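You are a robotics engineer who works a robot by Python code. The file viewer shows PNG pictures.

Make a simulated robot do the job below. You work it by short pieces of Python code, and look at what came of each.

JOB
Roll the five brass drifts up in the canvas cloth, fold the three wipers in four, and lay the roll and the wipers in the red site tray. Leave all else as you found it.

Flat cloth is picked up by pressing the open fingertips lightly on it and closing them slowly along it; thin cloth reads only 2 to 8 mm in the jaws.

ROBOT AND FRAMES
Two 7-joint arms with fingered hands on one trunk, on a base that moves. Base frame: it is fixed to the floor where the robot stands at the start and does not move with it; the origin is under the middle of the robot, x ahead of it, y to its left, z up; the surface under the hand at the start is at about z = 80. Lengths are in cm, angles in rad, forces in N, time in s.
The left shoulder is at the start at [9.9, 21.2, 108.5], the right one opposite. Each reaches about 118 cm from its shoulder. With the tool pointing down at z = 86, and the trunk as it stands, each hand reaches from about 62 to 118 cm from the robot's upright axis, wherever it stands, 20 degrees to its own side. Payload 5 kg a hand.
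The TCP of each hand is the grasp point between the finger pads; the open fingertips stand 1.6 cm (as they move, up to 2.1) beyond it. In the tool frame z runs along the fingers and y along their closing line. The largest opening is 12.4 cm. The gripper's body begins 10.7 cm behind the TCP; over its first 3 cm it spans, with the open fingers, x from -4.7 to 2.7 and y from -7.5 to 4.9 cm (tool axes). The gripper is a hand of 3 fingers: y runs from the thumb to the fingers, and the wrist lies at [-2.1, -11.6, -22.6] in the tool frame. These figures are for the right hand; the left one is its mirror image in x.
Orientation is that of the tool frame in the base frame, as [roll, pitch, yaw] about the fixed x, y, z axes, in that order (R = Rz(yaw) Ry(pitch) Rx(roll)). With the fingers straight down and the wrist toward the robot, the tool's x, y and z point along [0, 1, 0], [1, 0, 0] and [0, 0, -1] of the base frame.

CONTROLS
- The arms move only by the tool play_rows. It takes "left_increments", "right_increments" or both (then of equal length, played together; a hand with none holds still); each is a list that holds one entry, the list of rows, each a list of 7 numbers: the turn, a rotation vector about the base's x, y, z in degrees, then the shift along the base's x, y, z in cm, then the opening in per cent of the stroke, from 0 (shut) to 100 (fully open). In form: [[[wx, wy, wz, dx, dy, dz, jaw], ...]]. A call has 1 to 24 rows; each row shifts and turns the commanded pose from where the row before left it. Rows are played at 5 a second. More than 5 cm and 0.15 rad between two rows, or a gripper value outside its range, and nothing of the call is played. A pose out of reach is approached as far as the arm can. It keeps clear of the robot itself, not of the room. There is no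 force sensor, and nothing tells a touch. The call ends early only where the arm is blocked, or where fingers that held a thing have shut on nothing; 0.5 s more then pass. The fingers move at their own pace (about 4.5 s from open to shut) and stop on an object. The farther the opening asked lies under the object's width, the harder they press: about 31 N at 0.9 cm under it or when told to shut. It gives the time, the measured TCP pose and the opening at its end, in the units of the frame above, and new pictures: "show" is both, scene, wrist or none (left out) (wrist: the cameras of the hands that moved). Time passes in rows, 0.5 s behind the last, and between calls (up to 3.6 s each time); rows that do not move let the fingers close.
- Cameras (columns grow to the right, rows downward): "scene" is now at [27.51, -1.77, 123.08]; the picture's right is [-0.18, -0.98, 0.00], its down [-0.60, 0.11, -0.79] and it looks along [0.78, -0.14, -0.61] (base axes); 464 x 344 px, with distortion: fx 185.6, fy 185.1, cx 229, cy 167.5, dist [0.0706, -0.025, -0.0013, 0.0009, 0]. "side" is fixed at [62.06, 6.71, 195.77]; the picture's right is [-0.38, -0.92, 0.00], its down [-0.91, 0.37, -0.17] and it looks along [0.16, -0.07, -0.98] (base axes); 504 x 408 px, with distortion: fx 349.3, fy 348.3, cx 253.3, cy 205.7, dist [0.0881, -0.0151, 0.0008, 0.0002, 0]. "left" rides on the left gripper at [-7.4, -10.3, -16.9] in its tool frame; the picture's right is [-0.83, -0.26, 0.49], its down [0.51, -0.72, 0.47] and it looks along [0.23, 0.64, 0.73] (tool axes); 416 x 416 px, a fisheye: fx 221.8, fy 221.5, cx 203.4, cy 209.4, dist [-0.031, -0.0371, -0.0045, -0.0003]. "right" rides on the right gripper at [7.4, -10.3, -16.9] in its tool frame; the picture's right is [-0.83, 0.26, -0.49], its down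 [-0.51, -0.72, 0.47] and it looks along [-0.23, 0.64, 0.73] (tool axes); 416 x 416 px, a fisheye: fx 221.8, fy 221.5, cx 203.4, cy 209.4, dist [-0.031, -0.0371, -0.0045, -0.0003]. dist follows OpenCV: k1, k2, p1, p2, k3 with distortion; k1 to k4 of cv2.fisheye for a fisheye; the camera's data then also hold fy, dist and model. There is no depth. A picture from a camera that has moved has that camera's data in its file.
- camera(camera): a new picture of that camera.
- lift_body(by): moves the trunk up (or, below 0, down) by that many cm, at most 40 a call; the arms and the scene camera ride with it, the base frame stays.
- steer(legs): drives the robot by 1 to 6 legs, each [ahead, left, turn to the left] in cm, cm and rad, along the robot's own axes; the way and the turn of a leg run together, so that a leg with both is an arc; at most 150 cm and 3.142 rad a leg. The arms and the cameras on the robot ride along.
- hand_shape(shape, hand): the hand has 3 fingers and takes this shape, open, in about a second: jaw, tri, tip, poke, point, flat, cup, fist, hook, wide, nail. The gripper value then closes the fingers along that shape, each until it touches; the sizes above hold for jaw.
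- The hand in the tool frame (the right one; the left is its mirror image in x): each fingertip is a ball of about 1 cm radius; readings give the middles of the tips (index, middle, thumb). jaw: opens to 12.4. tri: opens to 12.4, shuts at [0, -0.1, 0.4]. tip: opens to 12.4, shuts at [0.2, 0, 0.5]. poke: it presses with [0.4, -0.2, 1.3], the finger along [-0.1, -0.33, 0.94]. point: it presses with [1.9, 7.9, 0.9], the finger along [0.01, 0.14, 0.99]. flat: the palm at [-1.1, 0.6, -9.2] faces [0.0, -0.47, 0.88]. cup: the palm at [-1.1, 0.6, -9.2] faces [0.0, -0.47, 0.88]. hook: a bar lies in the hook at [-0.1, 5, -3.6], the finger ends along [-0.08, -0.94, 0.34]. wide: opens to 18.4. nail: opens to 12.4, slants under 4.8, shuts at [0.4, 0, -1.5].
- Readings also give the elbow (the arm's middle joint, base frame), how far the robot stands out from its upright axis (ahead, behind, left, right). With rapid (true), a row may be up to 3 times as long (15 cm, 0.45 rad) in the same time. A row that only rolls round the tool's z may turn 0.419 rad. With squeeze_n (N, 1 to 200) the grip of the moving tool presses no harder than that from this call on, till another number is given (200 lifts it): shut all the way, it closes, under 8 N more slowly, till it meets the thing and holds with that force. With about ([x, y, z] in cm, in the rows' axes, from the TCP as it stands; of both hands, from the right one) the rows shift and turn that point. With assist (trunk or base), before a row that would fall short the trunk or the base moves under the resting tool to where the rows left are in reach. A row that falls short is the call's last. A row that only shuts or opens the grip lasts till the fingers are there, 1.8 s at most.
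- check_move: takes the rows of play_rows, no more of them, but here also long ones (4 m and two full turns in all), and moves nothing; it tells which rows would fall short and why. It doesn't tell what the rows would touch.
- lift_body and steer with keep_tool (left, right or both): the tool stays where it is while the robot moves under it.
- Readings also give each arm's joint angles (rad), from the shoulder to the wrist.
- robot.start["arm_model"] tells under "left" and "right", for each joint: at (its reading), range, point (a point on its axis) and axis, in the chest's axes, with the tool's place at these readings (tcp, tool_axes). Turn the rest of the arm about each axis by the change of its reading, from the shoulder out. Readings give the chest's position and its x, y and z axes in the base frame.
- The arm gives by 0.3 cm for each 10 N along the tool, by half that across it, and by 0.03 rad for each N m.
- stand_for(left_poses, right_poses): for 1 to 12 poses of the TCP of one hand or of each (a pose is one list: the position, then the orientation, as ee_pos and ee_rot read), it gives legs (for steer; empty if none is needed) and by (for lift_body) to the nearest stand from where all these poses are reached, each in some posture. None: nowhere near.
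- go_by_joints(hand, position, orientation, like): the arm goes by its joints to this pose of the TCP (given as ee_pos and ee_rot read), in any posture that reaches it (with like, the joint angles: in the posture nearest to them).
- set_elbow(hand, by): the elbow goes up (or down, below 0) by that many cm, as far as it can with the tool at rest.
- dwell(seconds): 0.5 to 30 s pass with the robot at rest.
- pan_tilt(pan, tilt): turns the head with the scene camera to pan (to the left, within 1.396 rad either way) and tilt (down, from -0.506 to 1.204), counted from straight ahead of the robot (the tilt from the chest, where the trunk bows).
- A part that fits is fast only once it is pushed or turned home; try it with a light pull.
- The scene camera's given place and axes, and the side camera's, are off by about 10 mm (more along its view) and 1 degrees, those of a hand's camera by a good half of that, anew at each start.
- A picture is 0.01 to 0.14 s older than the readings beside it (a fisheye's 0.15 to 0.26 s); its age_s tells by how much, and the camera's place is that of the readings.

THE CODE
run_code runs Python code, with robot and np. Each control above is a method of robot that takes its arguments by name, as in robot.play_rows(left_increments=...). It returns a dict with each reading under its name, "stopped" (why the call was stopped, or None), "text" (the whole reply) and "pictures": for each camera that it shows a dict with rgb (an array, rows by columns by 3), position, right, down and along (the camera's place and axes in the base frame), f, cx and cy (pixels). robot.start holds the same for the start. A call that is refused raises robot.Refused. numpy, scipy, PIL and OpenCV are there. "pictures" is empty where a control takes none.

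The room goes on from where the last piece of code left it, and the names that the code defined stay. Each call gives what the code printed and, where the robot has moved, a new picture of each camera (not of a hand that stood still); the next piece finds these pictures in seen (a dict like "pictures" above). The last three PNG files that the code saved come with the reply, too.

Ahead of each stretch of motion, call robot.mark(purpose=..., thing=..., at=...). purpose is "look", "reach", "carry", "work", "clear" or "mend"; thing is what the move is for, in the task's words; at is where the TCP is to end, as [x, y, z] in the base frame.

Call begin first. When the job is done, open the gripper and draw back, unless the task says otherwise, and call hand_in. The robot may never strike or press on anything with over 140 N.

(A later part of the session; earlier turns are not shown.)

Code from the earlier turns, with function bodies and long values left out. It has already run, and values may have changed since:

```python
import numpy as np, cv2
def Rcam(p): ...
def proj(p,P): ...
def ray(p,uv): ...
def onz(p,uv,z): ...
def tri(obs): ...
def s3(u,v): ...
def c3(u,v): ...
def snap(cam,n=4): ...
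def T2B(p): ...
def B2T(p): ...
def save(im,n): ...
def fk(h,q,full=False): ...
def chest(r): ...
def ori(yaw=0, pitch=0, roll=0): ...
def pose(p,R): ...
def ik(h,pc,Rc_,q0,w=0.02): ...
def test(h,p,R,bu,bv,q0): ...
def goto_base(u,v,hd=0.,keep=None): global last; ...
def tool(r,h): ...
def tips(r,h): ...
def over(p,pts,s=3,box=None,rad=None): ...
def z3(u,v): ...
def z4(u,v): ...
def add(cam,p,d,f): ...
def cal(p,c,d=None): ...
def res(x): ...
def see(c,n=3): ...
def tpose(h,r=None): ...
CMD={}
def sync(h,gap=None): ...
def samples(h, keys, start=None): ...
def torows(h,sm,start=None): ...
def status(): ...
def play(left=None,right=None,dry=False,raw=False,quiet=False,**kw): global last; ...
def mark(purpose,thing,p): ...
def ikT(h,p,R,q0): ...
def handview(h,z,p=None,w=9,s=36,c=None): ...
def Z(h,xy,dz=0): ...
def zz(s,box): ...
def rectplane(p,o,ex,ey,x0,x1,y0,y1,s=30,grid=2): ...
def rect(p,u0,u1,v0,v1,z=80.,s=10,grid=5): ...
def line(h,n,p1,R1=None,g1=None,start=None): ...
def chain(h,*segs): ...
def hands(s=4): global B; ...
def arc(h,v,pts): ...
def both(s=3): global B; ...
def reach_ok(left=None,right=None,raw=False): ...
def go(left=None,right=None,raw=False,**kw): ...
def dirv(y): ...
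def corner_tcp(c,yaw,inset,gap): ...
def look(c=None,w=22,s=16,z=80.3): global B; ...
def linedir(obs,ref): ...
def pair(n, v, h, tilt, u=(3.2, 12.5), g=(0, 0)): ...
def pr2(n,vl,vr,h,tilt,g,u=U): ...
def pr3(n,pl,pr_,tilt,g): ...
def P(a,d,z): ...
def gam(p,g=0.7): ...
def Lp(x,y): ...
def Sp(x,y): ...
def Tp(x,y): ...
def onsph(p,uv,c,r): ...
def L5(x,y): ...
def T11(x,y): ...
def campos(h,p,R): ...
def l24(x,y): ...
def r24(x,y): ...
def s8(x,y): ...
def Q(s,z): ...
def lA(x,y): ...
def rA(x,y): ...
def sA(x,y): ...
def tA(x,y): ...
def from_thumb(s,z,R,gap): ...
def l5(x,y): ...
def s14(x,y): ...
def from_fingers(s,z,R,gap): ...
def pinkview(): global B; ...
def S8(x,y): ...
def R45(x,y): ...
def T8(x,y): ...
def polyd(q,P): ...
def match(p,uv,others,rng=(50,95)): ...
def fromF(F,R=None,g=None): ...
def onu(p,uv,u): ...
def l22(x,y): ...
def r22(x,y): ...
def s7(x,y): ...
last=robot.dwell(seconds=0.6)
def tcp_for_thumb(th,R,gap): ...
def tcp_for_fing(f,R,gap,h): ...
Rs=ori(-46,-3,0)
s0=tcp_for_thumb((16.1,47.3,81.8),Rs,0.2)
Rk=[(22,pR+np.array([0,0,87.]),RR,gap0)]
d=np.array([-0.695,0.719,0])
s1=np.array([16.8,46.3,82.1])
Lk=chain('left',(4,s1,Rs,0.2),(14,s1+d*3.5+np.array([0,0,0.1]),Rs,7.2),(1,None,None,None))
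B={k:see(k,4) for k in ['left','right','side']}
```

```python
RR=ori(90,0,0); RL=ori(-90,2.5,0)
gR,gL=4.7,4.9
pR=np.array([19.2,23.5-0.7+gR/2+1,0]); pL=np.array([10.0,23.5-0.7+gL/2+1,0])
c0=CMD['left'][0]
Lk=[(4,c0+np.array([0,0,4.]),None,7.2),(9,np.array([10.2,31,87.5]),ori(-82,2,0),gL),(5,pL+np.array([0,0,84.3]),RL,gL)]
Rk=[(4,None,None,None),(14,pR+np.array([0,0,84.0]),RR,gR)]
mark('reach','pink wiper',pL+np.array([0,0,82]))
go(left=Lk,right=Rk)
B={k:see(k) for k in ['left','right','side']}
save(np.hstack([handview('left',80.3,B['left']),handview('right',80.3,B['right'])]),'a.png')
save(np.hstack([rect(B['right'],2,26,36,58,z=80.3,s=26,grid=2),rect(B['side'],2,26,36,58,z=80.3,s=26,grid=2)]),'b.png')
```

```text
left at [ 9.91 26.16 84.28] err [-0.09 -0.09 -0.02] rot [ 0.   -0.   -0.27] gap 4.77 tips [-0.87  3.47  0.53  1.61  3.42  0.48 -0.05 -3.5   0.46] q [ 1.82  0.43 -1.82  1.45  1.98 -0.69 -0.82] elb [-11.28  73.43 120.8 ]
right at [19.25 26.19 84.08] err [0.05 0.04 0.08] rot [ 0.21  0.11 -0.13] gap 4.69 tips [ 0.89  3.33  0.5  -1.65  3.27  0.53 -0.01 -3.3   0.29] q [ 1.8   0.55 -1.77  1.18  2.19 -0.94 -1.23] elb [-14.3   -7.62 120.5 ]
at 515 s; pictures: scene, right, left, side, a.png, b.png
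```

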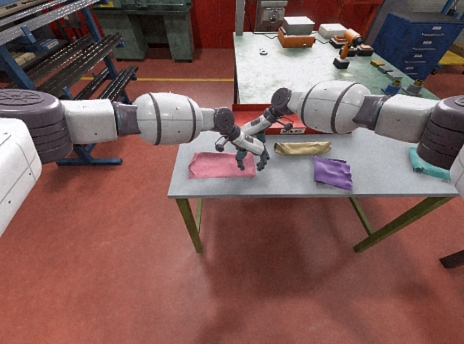

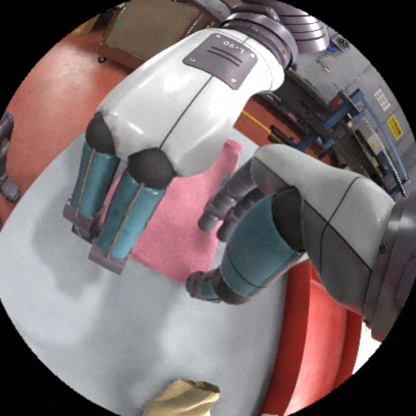

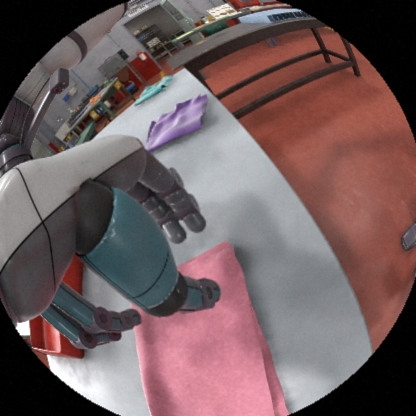

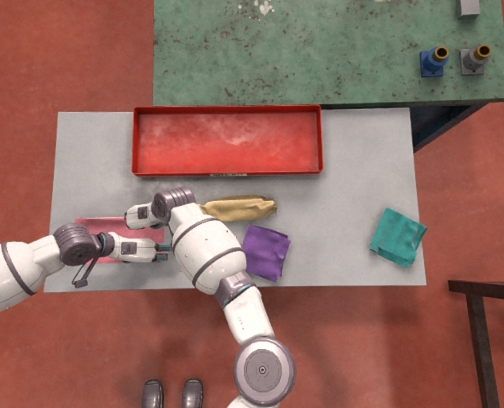

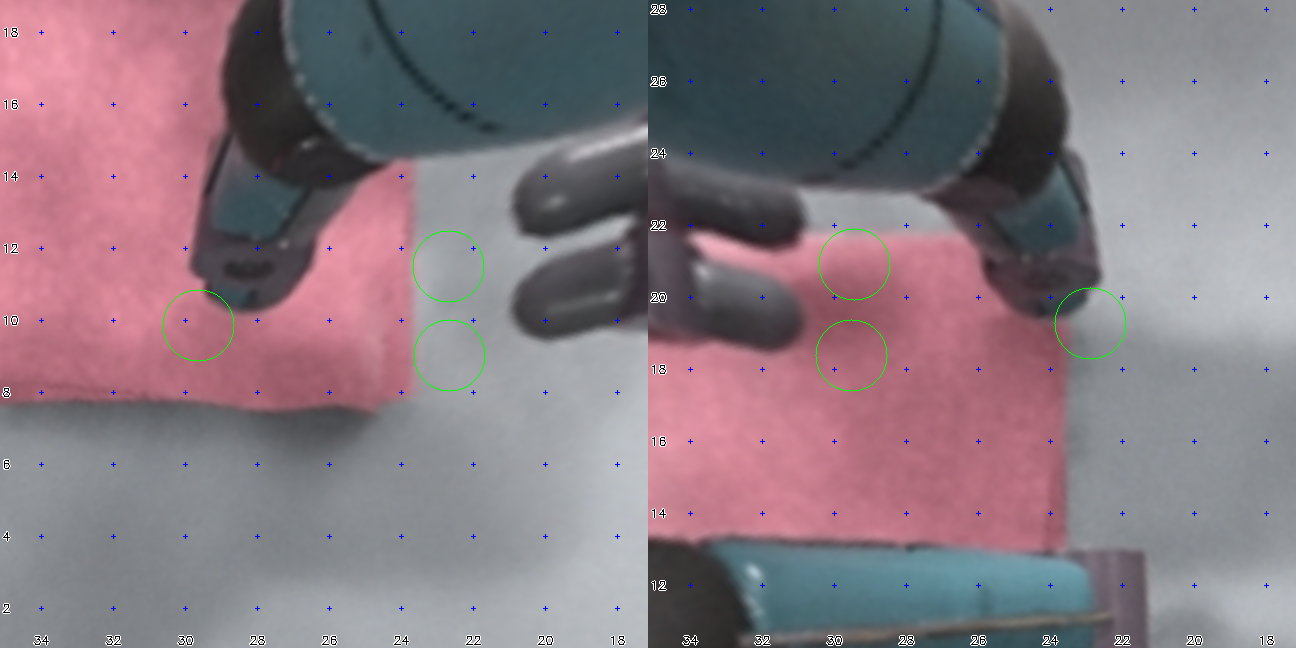

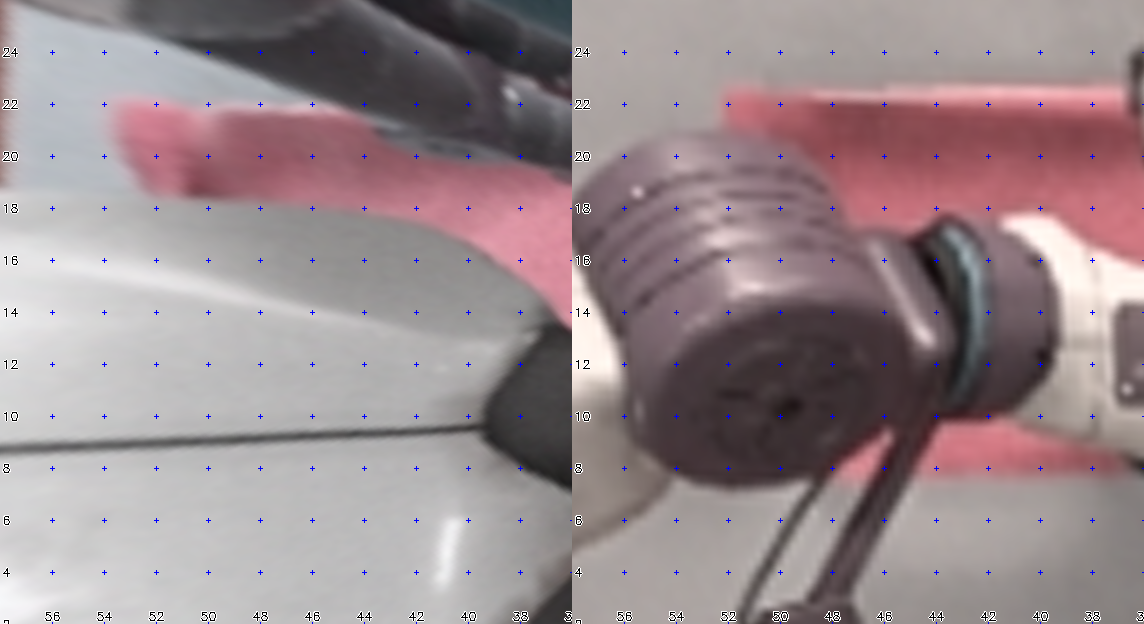

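```python
RR=ori(90,2.5,0); RL=ori(-90,0,0)
pR=np.array([19.0,26.15,81.15]); pL=np.array([9.85,26.45,81.6])
go(left=[(5,pL,RL,gL),(1,)],right=[(5,pR,RR,gR),(1,)])
hands()
```

```text
left at [ 9.77 26.32 81.93] err [-0.08 -0.13  0.33] rot [ 0.09 -0.11 -0.27] gap 4.8 tips [-0.87  3.47  0.53  1.61  3.42  0.48 -0.05 -3.5   0.46] q [ 1.81  0.4  -1.85  1.42  1.95 -0.68 -0.8 ] elb [-11.02  72.22 120.3 ]
right at [19.   26.14 81.38] err [ 0.   -0.01  0.23] rot [-0.23 -0.11 -0.07] gap 4.77 tips [ 0.89  3.33  0.5  -1.65  3.27  0.53 -0.1  -3.4   0.27] q [ 1.75  0.55 -1.76  1.15  2.23 -0.91 -1.31] elb [-14.69  -7.46 118.6 ]
at 517 s; pictures: scene, right, left, side, a.png
```

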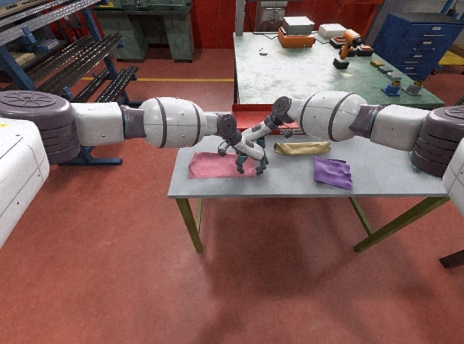

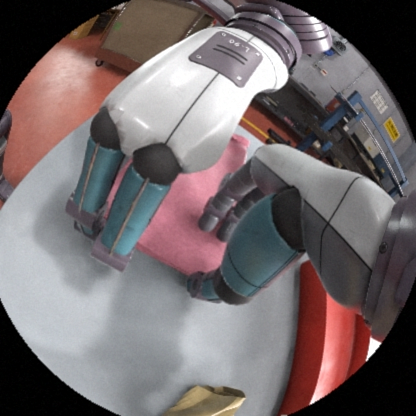

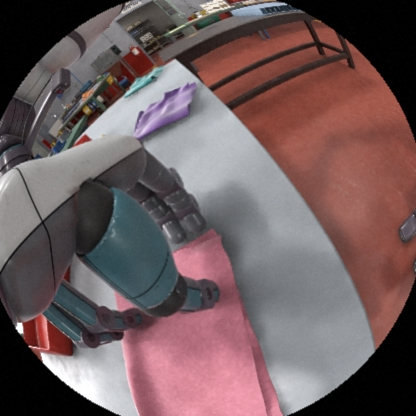

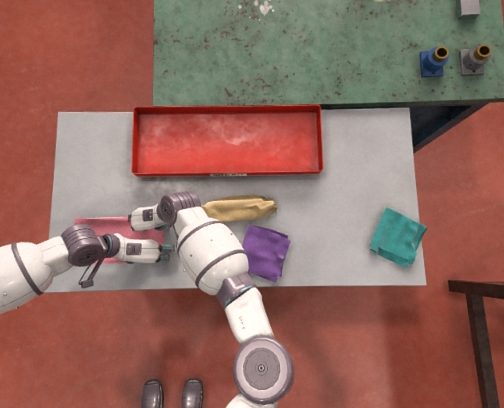

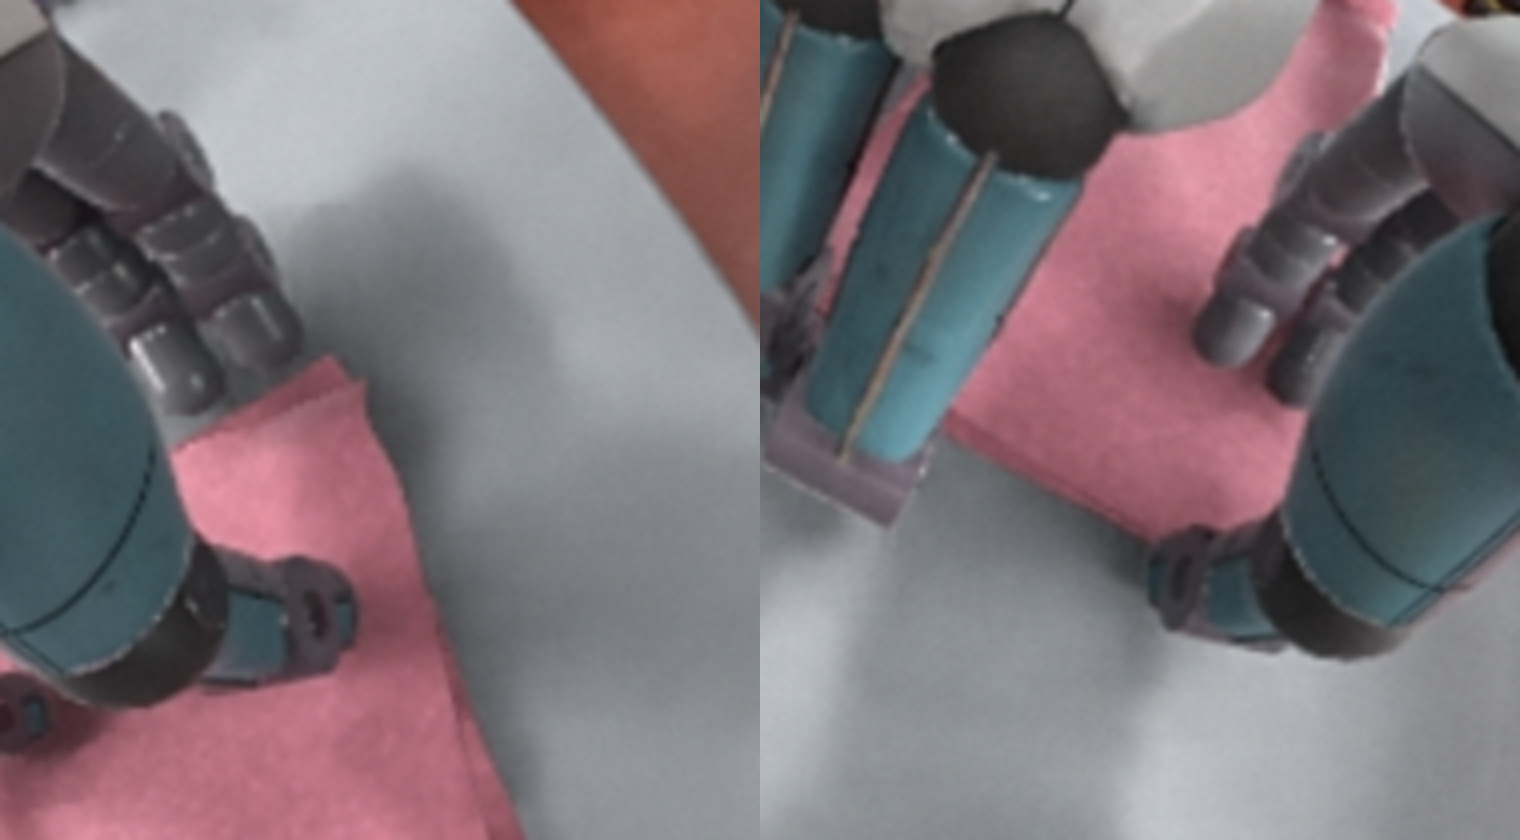

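```python
mark('work','pink wiper',(9.85,28.8,81.6))
pR0=np.array([19.0,26.15,81.0]); pL0=np.array([9.85,26.45,81.5])
Lk=chain('left',(1,pL0,RL,gL),(10,pL0+np.array([0,gL/2,0]),RL,0.),(3,None,None,0.))
Rk=chain('right',(1,pR0,RR,gR),(10,pR0+np.array([0,gR/2,0]),RR,0.),(3,None,None,0.))
go(left=Lk,right=Rk,raw=True,squeeze_n=200)
hands()
```

```text
left at [ 9.75 28.82 81.87] err [-0.1  -0.08  0.37] rot [-0.32  0.   -0.15] gap 0.64 tips [-0.81  1.39  0.48  1.6   1.34  0.33 -0.2  -0.54 -0.11] q [ 1.8   0.45 -1.83  1.44  1.95 -0.7  -0.83] elb [-11.87  74.38 119.89]
right at [18.91 28.69 81.29] err [-0.09  0.19  0.29] rot [ 0.28  0.11 -0.07] gap 0.35 tips [ 0.7   0.96  0.37 -1.56  0.76  0.28  0.02 -0.14 -0.14] q [ 1.74  0.52 -1.75  1.15  2.21 -0.9  -1.28] elb [-14.12  -6.16 118.11]
at 520 s; pictures: scene, right, left, side, a.png
```

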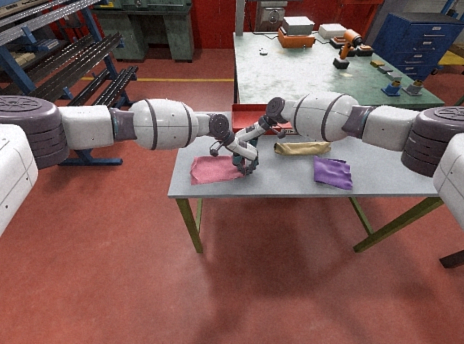

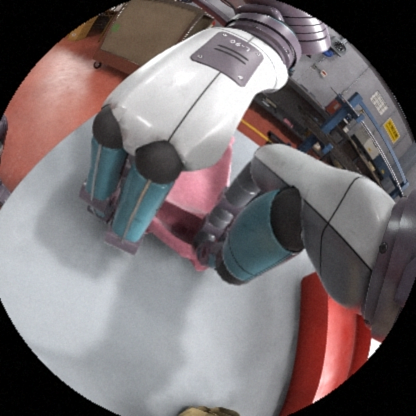

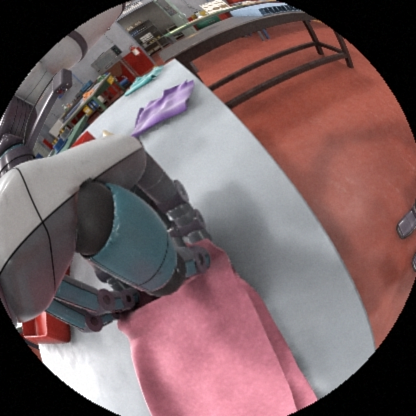

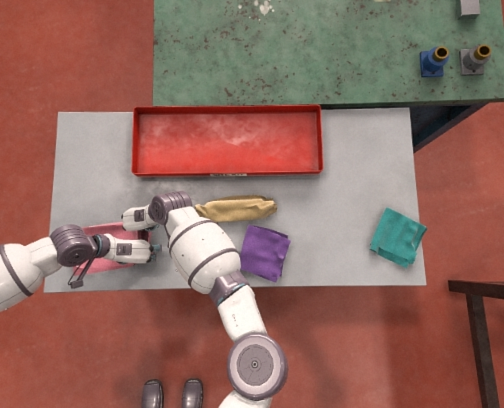

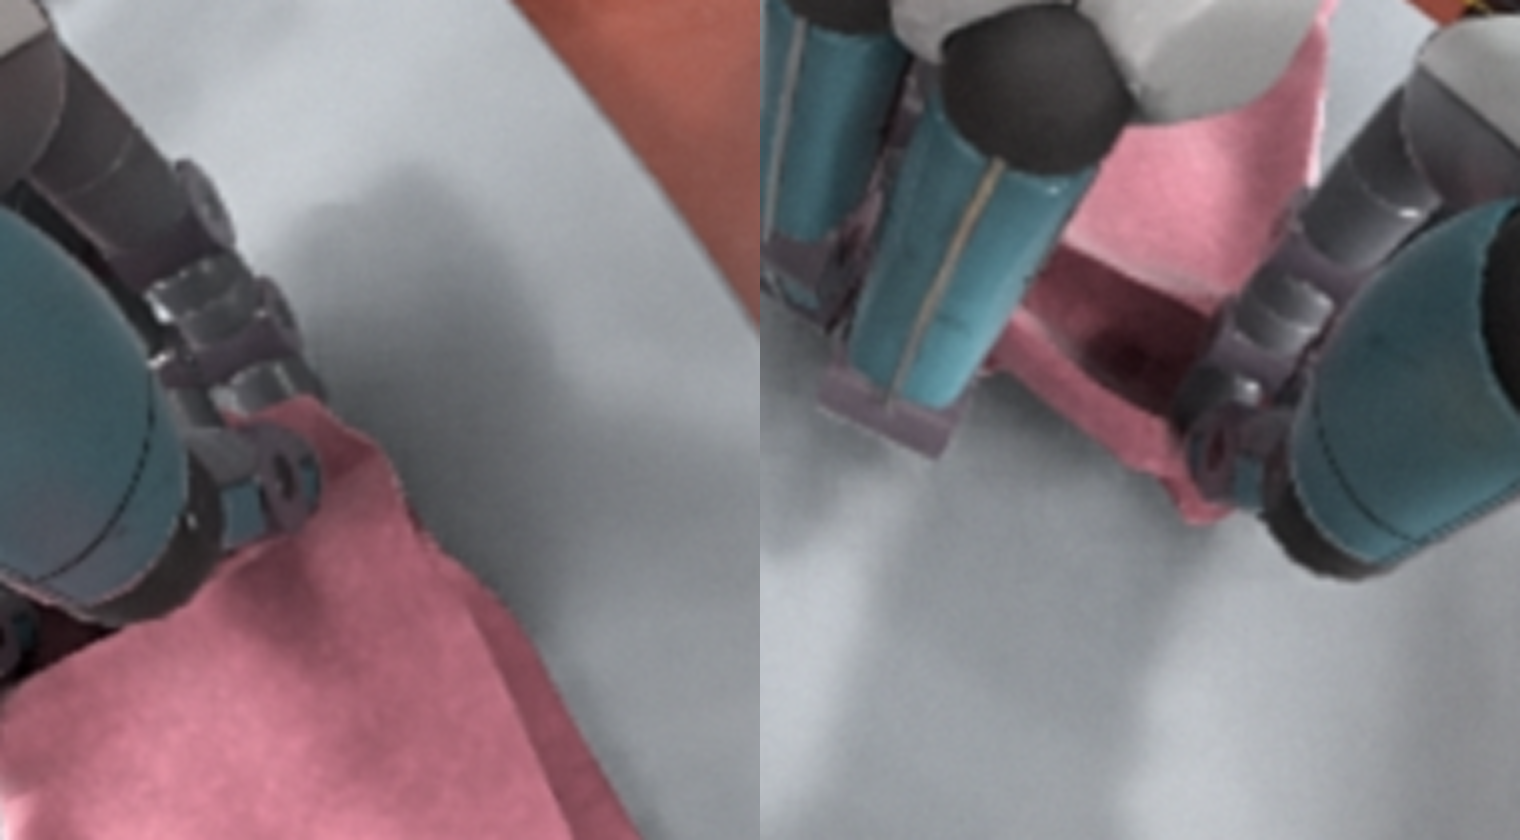

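```python
look(c=(15,38,81),w=20,s=18)
save(np.hstack([rect(B['left'],2,26,22,46,z=80.5,s=30,grid=2),over(B['scene'],[],9,(180,125,270,205))]),'c.png')
```

```text
at 520 s; pictures: a.png, b.png, c.png
```

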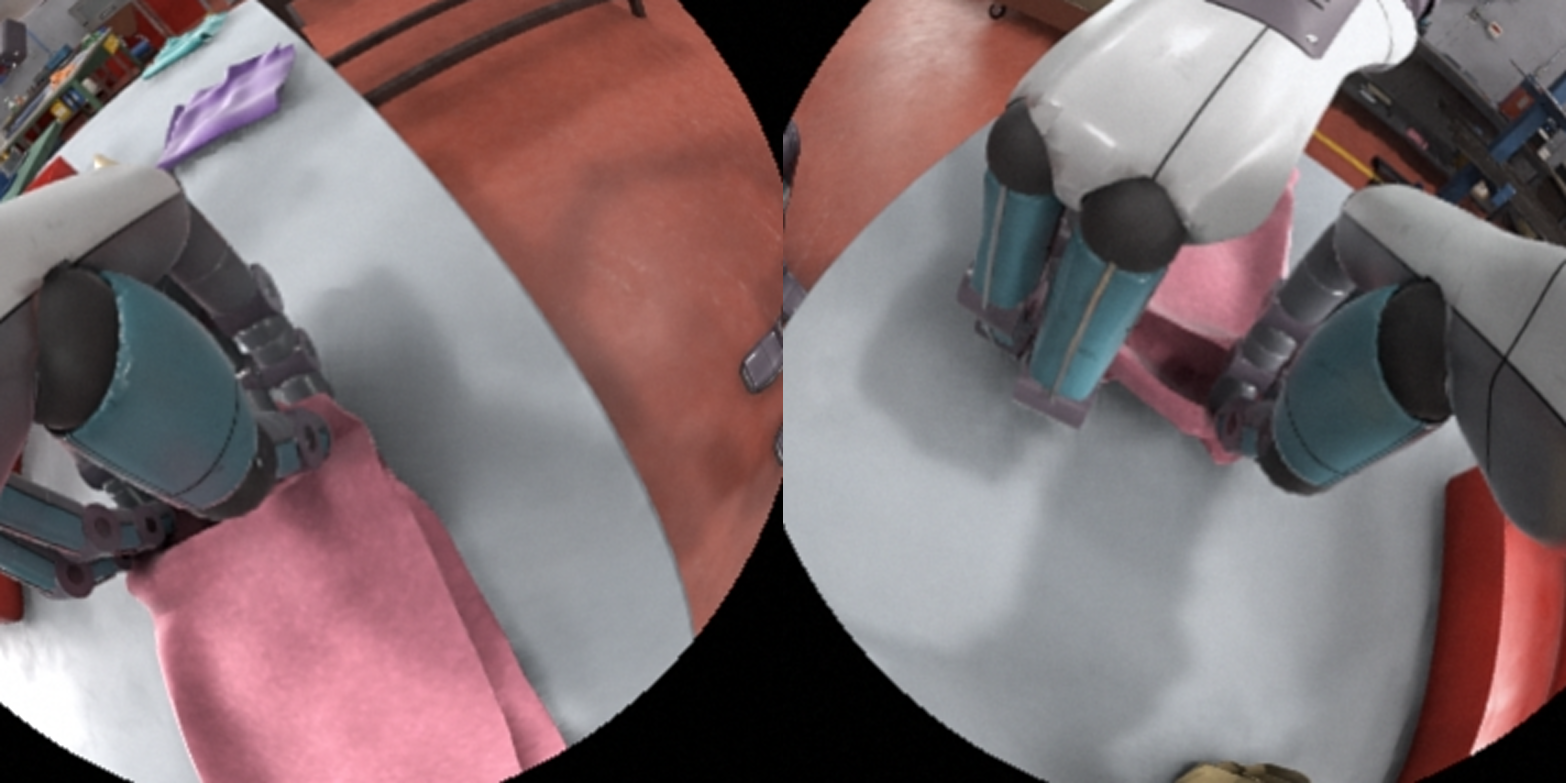

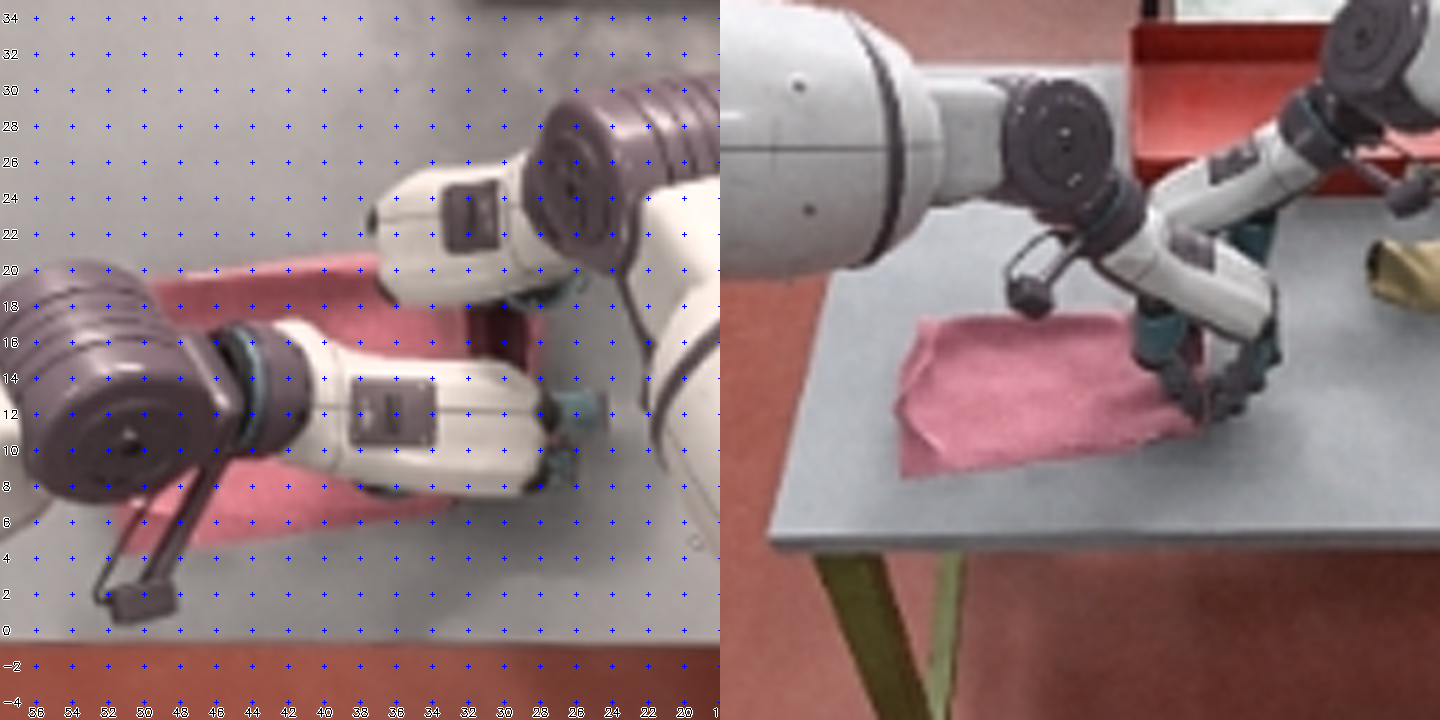

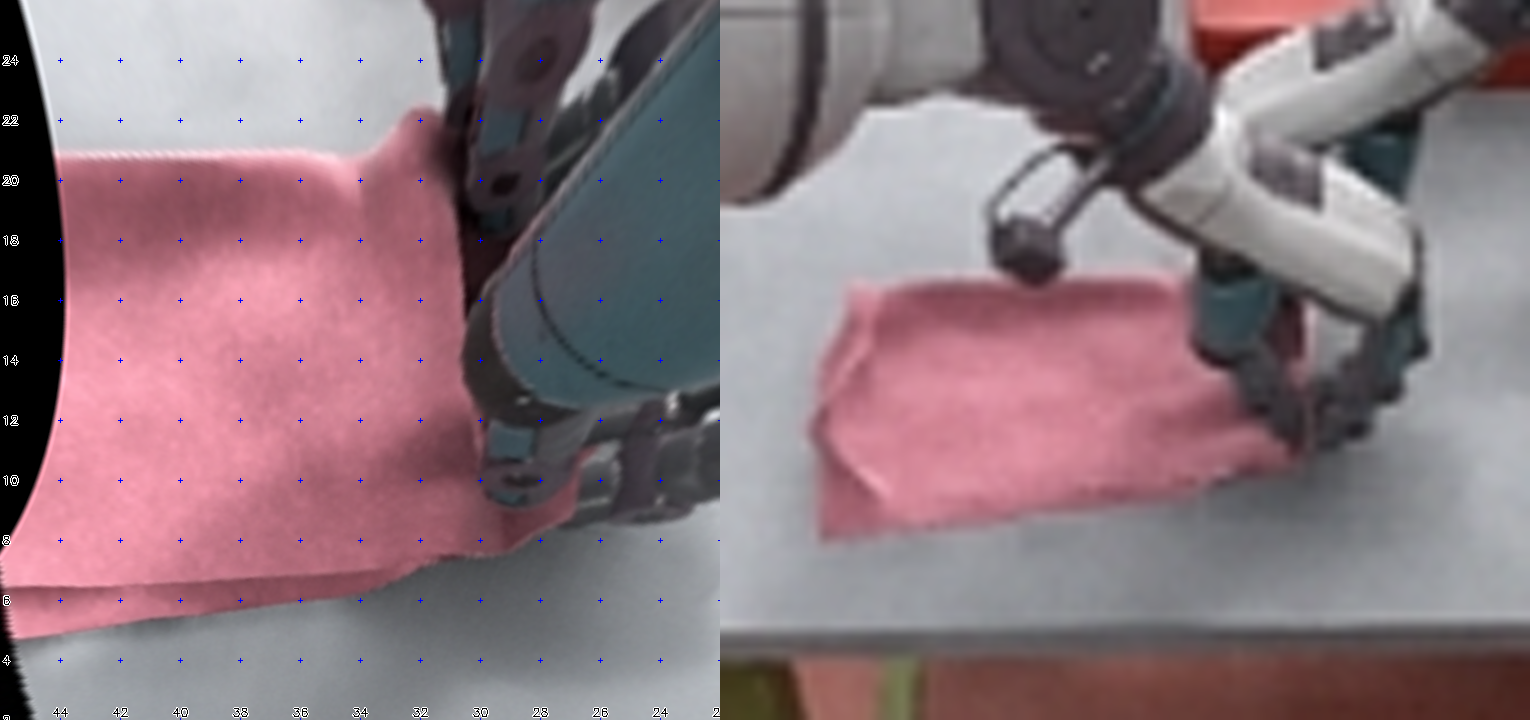

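```python
e=np.array([-0.125,0.992,0]); ac=np.array([0.992,0.125,0])
pL1=np.array([9.7,29.8,86.3]); pR1=np.array([19.3,28.6,86.6])
mark('work','pink wiper',(8,46,83.5))
go(left=[(7,pL1,ori(-88,0,0),0.)],right=[(7,pR1,ori(92,0,0),0.)])
look(c=(15,38,83),w=20,s=18)
```

```text
left at [ 9.63 29.7  86.34] err [-0.07 -0.1   0.04] rot [-0.33  0.16 -0.15] gap 0.35 tips [-1.4   1.01  0.48  1.49  1.17  0.41 -0.15 -0.53  0.09] q [ 1.87  0.49 -1.84  1.51  1.94 -0.71 -0.74] elb [-12.11  76.11 123.12]
right at [19.26 28.72 86.65] err [-0.04  0.12  0.05] rot [ 0.49  0.19 -0.07] gap 0.33 tips [ 0.7   0.96  0.37 -1.56  0.76  0.28  0.02 -0.14 -0.14] q [ 1.83  0.53 -1.76  1.19  2.2  -0.96 -1.22] elb [-13.47  -6.44 121.81]
at 522 s; pictures: scene, right, left, side, a.png, b.png
```

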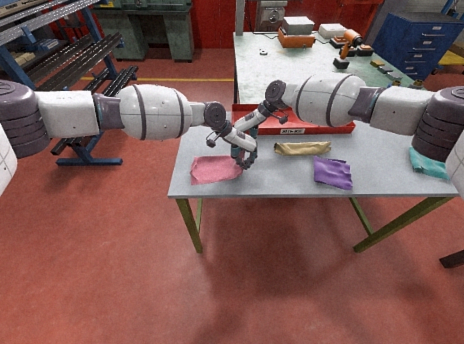

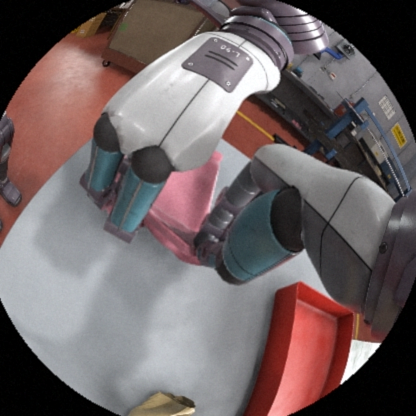

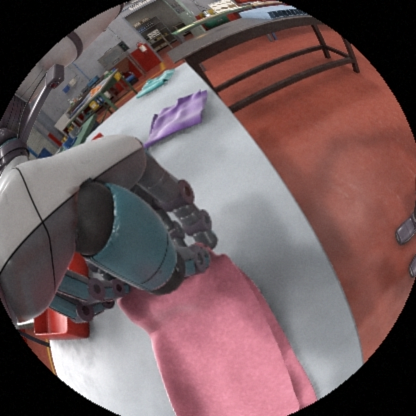

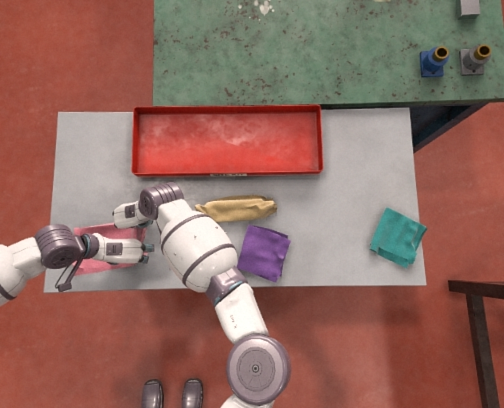

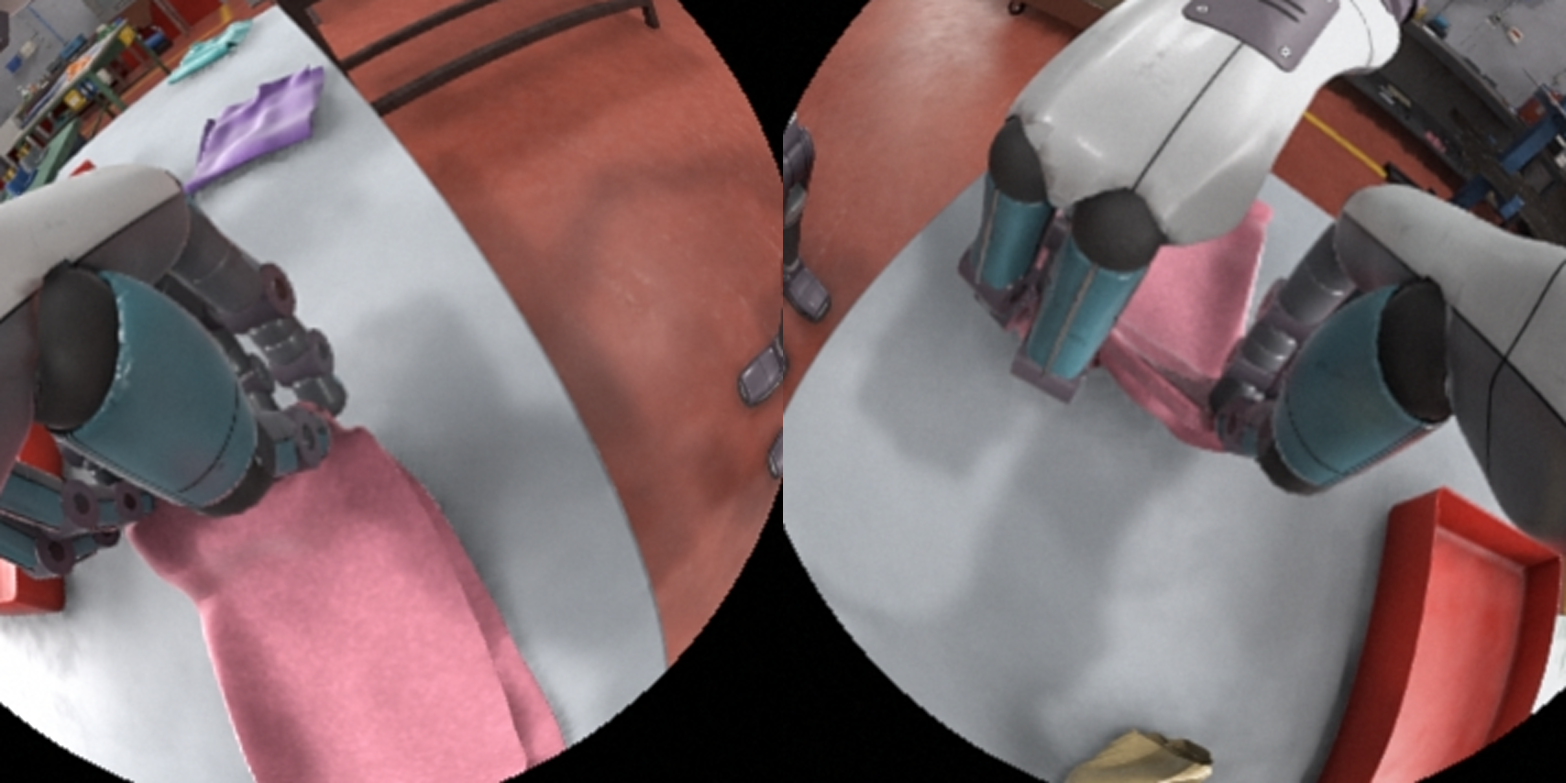

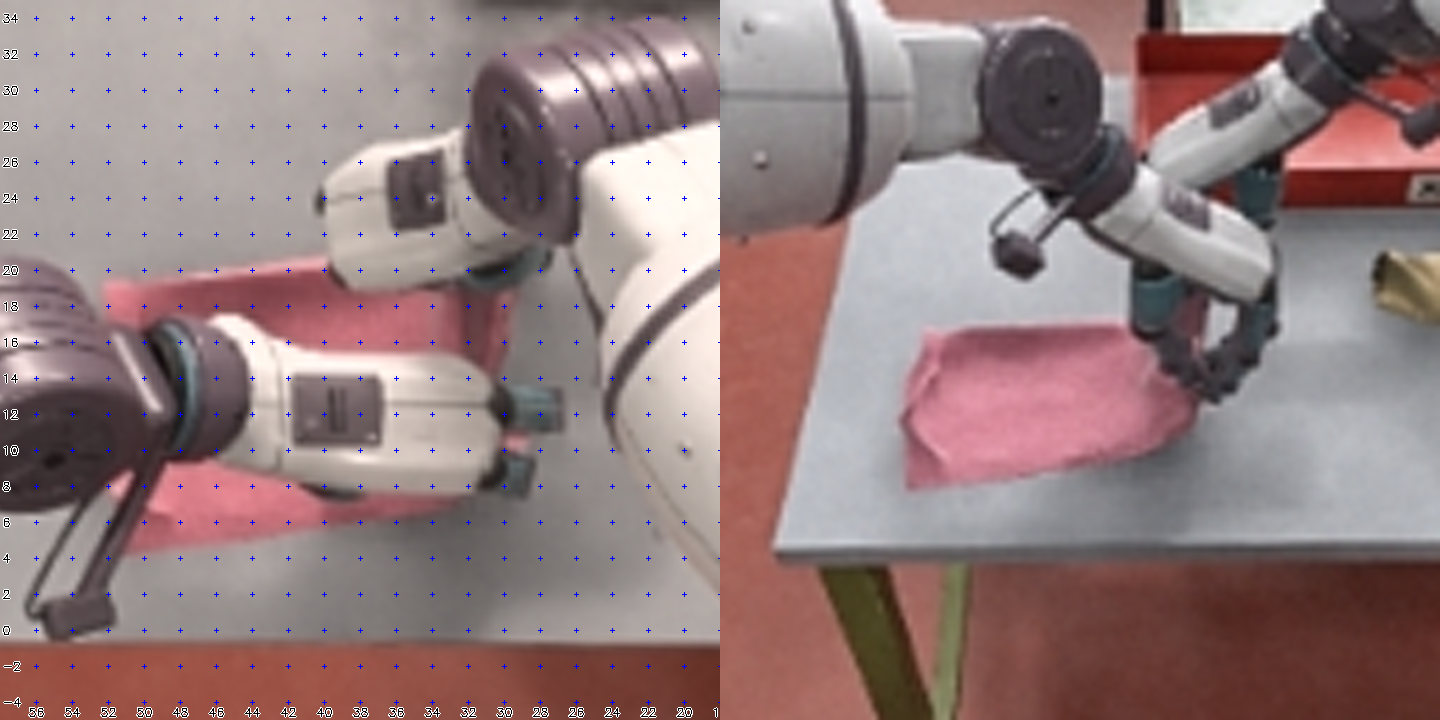

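```python
B={k:see(k,5) for k in ['left','right','scene']}
save(np.hstack([over(gam(B['left'],0.7),[],7,(105,215,290,340)),over(gam(B['right'],0.7),[],7,(80,160,235,285))]),'a.png')
save(over(gam(B['scene'],0.8),[],14,(185,135,270,195)),'b.png')
print(B2T(tips(last,'left')).round(1),B2T(tips(last,'right')).round(1))
```

```text
[[ 8.3 28.6 85.9]
 [11.2 28.6 85.9]
 [ 9.5 30.2 86.2]] [[18.5 29.7 86.3]
 [20.8 29.5 86.4]
 [19.2 28.6 86.8]]
at 522 s; pictures: b.png
```

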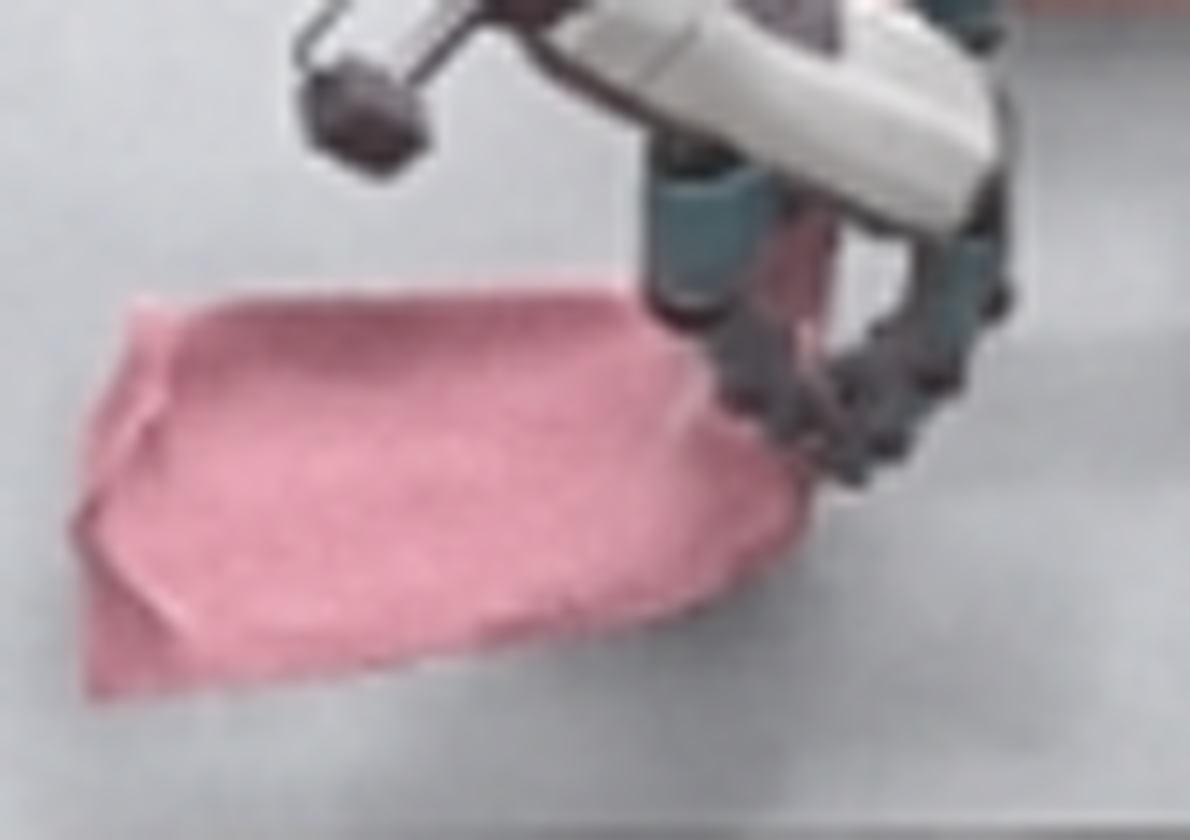

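```python
save(np.hstack([over(gam(B['left'],0.7),[],6,(105,215,270,340)),over(gam(B['right'],0.7),[],6,(80,160,235,285))]),'a.png')
```

```text
at 522 s; pictures: a.png
```

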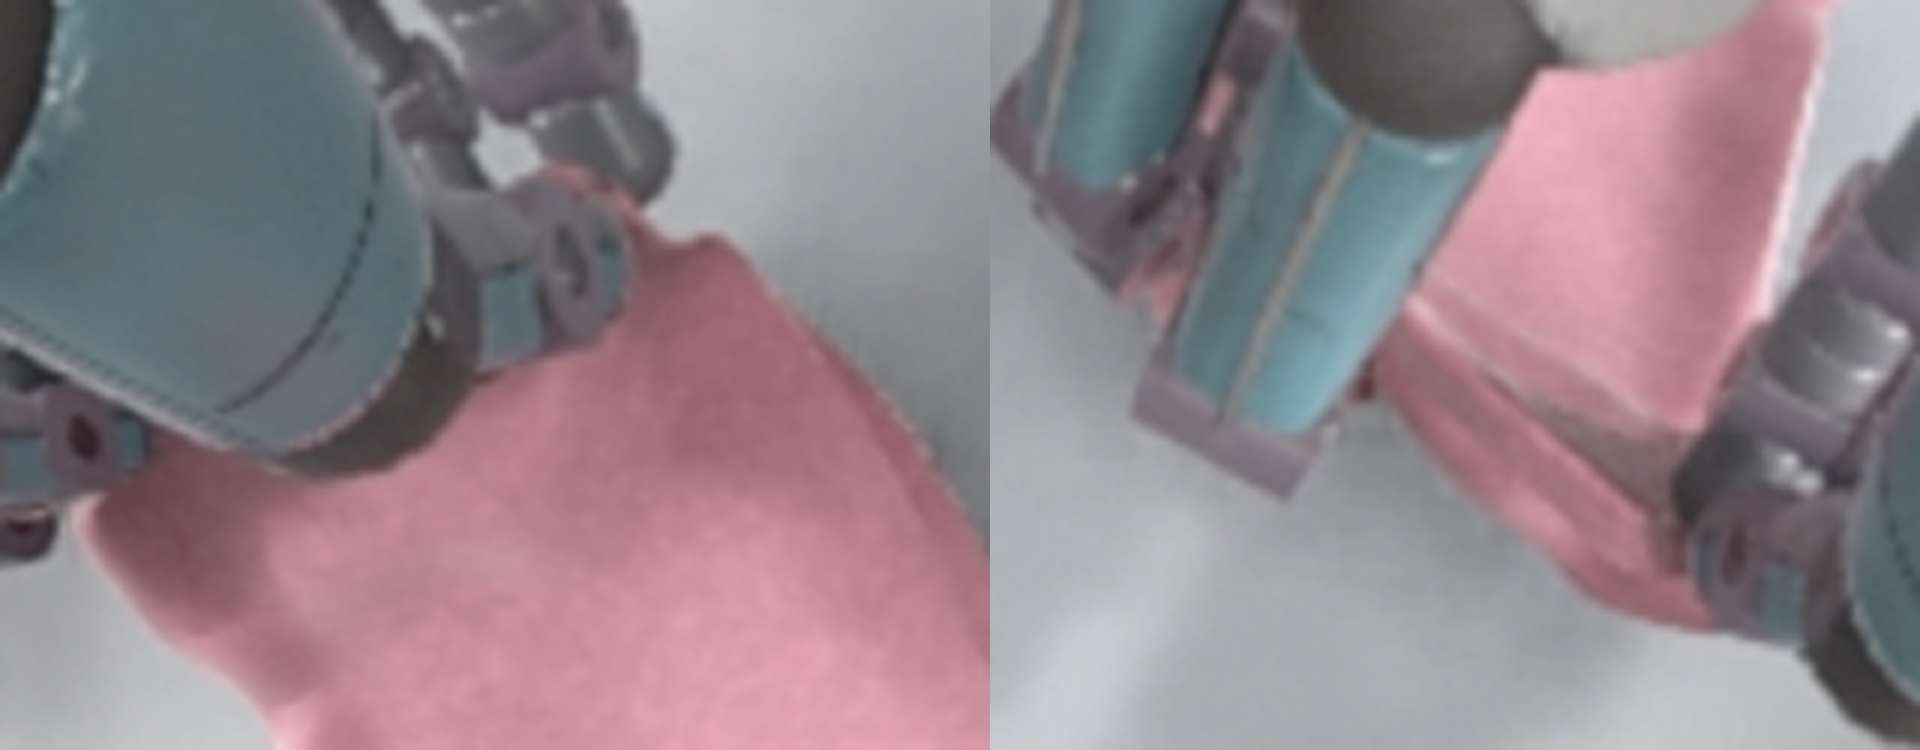

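```python
def PN(s,z): return np.array([6.7,51.8,z])-e*s
def PF(s,z): return np.array([16.3,52.6,z])-e*s
Lk=[(4,PN(18.6,89.3),ori(-85,5,0),0.),(4,PN(14.3,90.4),ori(-83,13,0),0.),(4,PN(9.7,88.9),ori(-83,22,0),0.),(4,PN(6.6,86.3),ori(-83,28,0),0.)]
Rk=[(4,PF(19.3,89.6),ori(95,-5,0),0.),(4,PF(14.5,90.6),ori(97,-13,0),0.),(4,PF(9.7,88.9),ori(97,-22,0),0.),(4,PF(6.6,86.2),ori(97,-28,0),0.)]
go(left=Lk,right=Rk)
look(c=(13,44,82),w=16,s=22)
```

```text
left at [ 7.43 45.25 86.34] err [-0.1  -0.    0.04] rot [ 0.01 -0.06 -0.11] gap 0.33 tips [-1.39  0.96  0.37  1.49  1.17  0.41 -0.15 -0.53  0.09] q [ 1.44  0.89 -1.41  1.6   2.41 -0.7  -1.43] elb [-27.04  92.05 112.49]
right at [17.07 46.18 86.23] err [-0.06  0.13  0.03] rot [ 0.22  0.14 -0.2 ] gap 0.33 tips [ 0.7   0.96  0.37 -1.48  0.7   0.28  0.02 -0.14 -0.14] q [ 1.98  0.04 -2.03  1.04  1.95 -1.07 -0.81] elb [ -8.01  15.55 127.4 ]
at 526 s; pictures: scene, right, left, side, a.png, b.png
```

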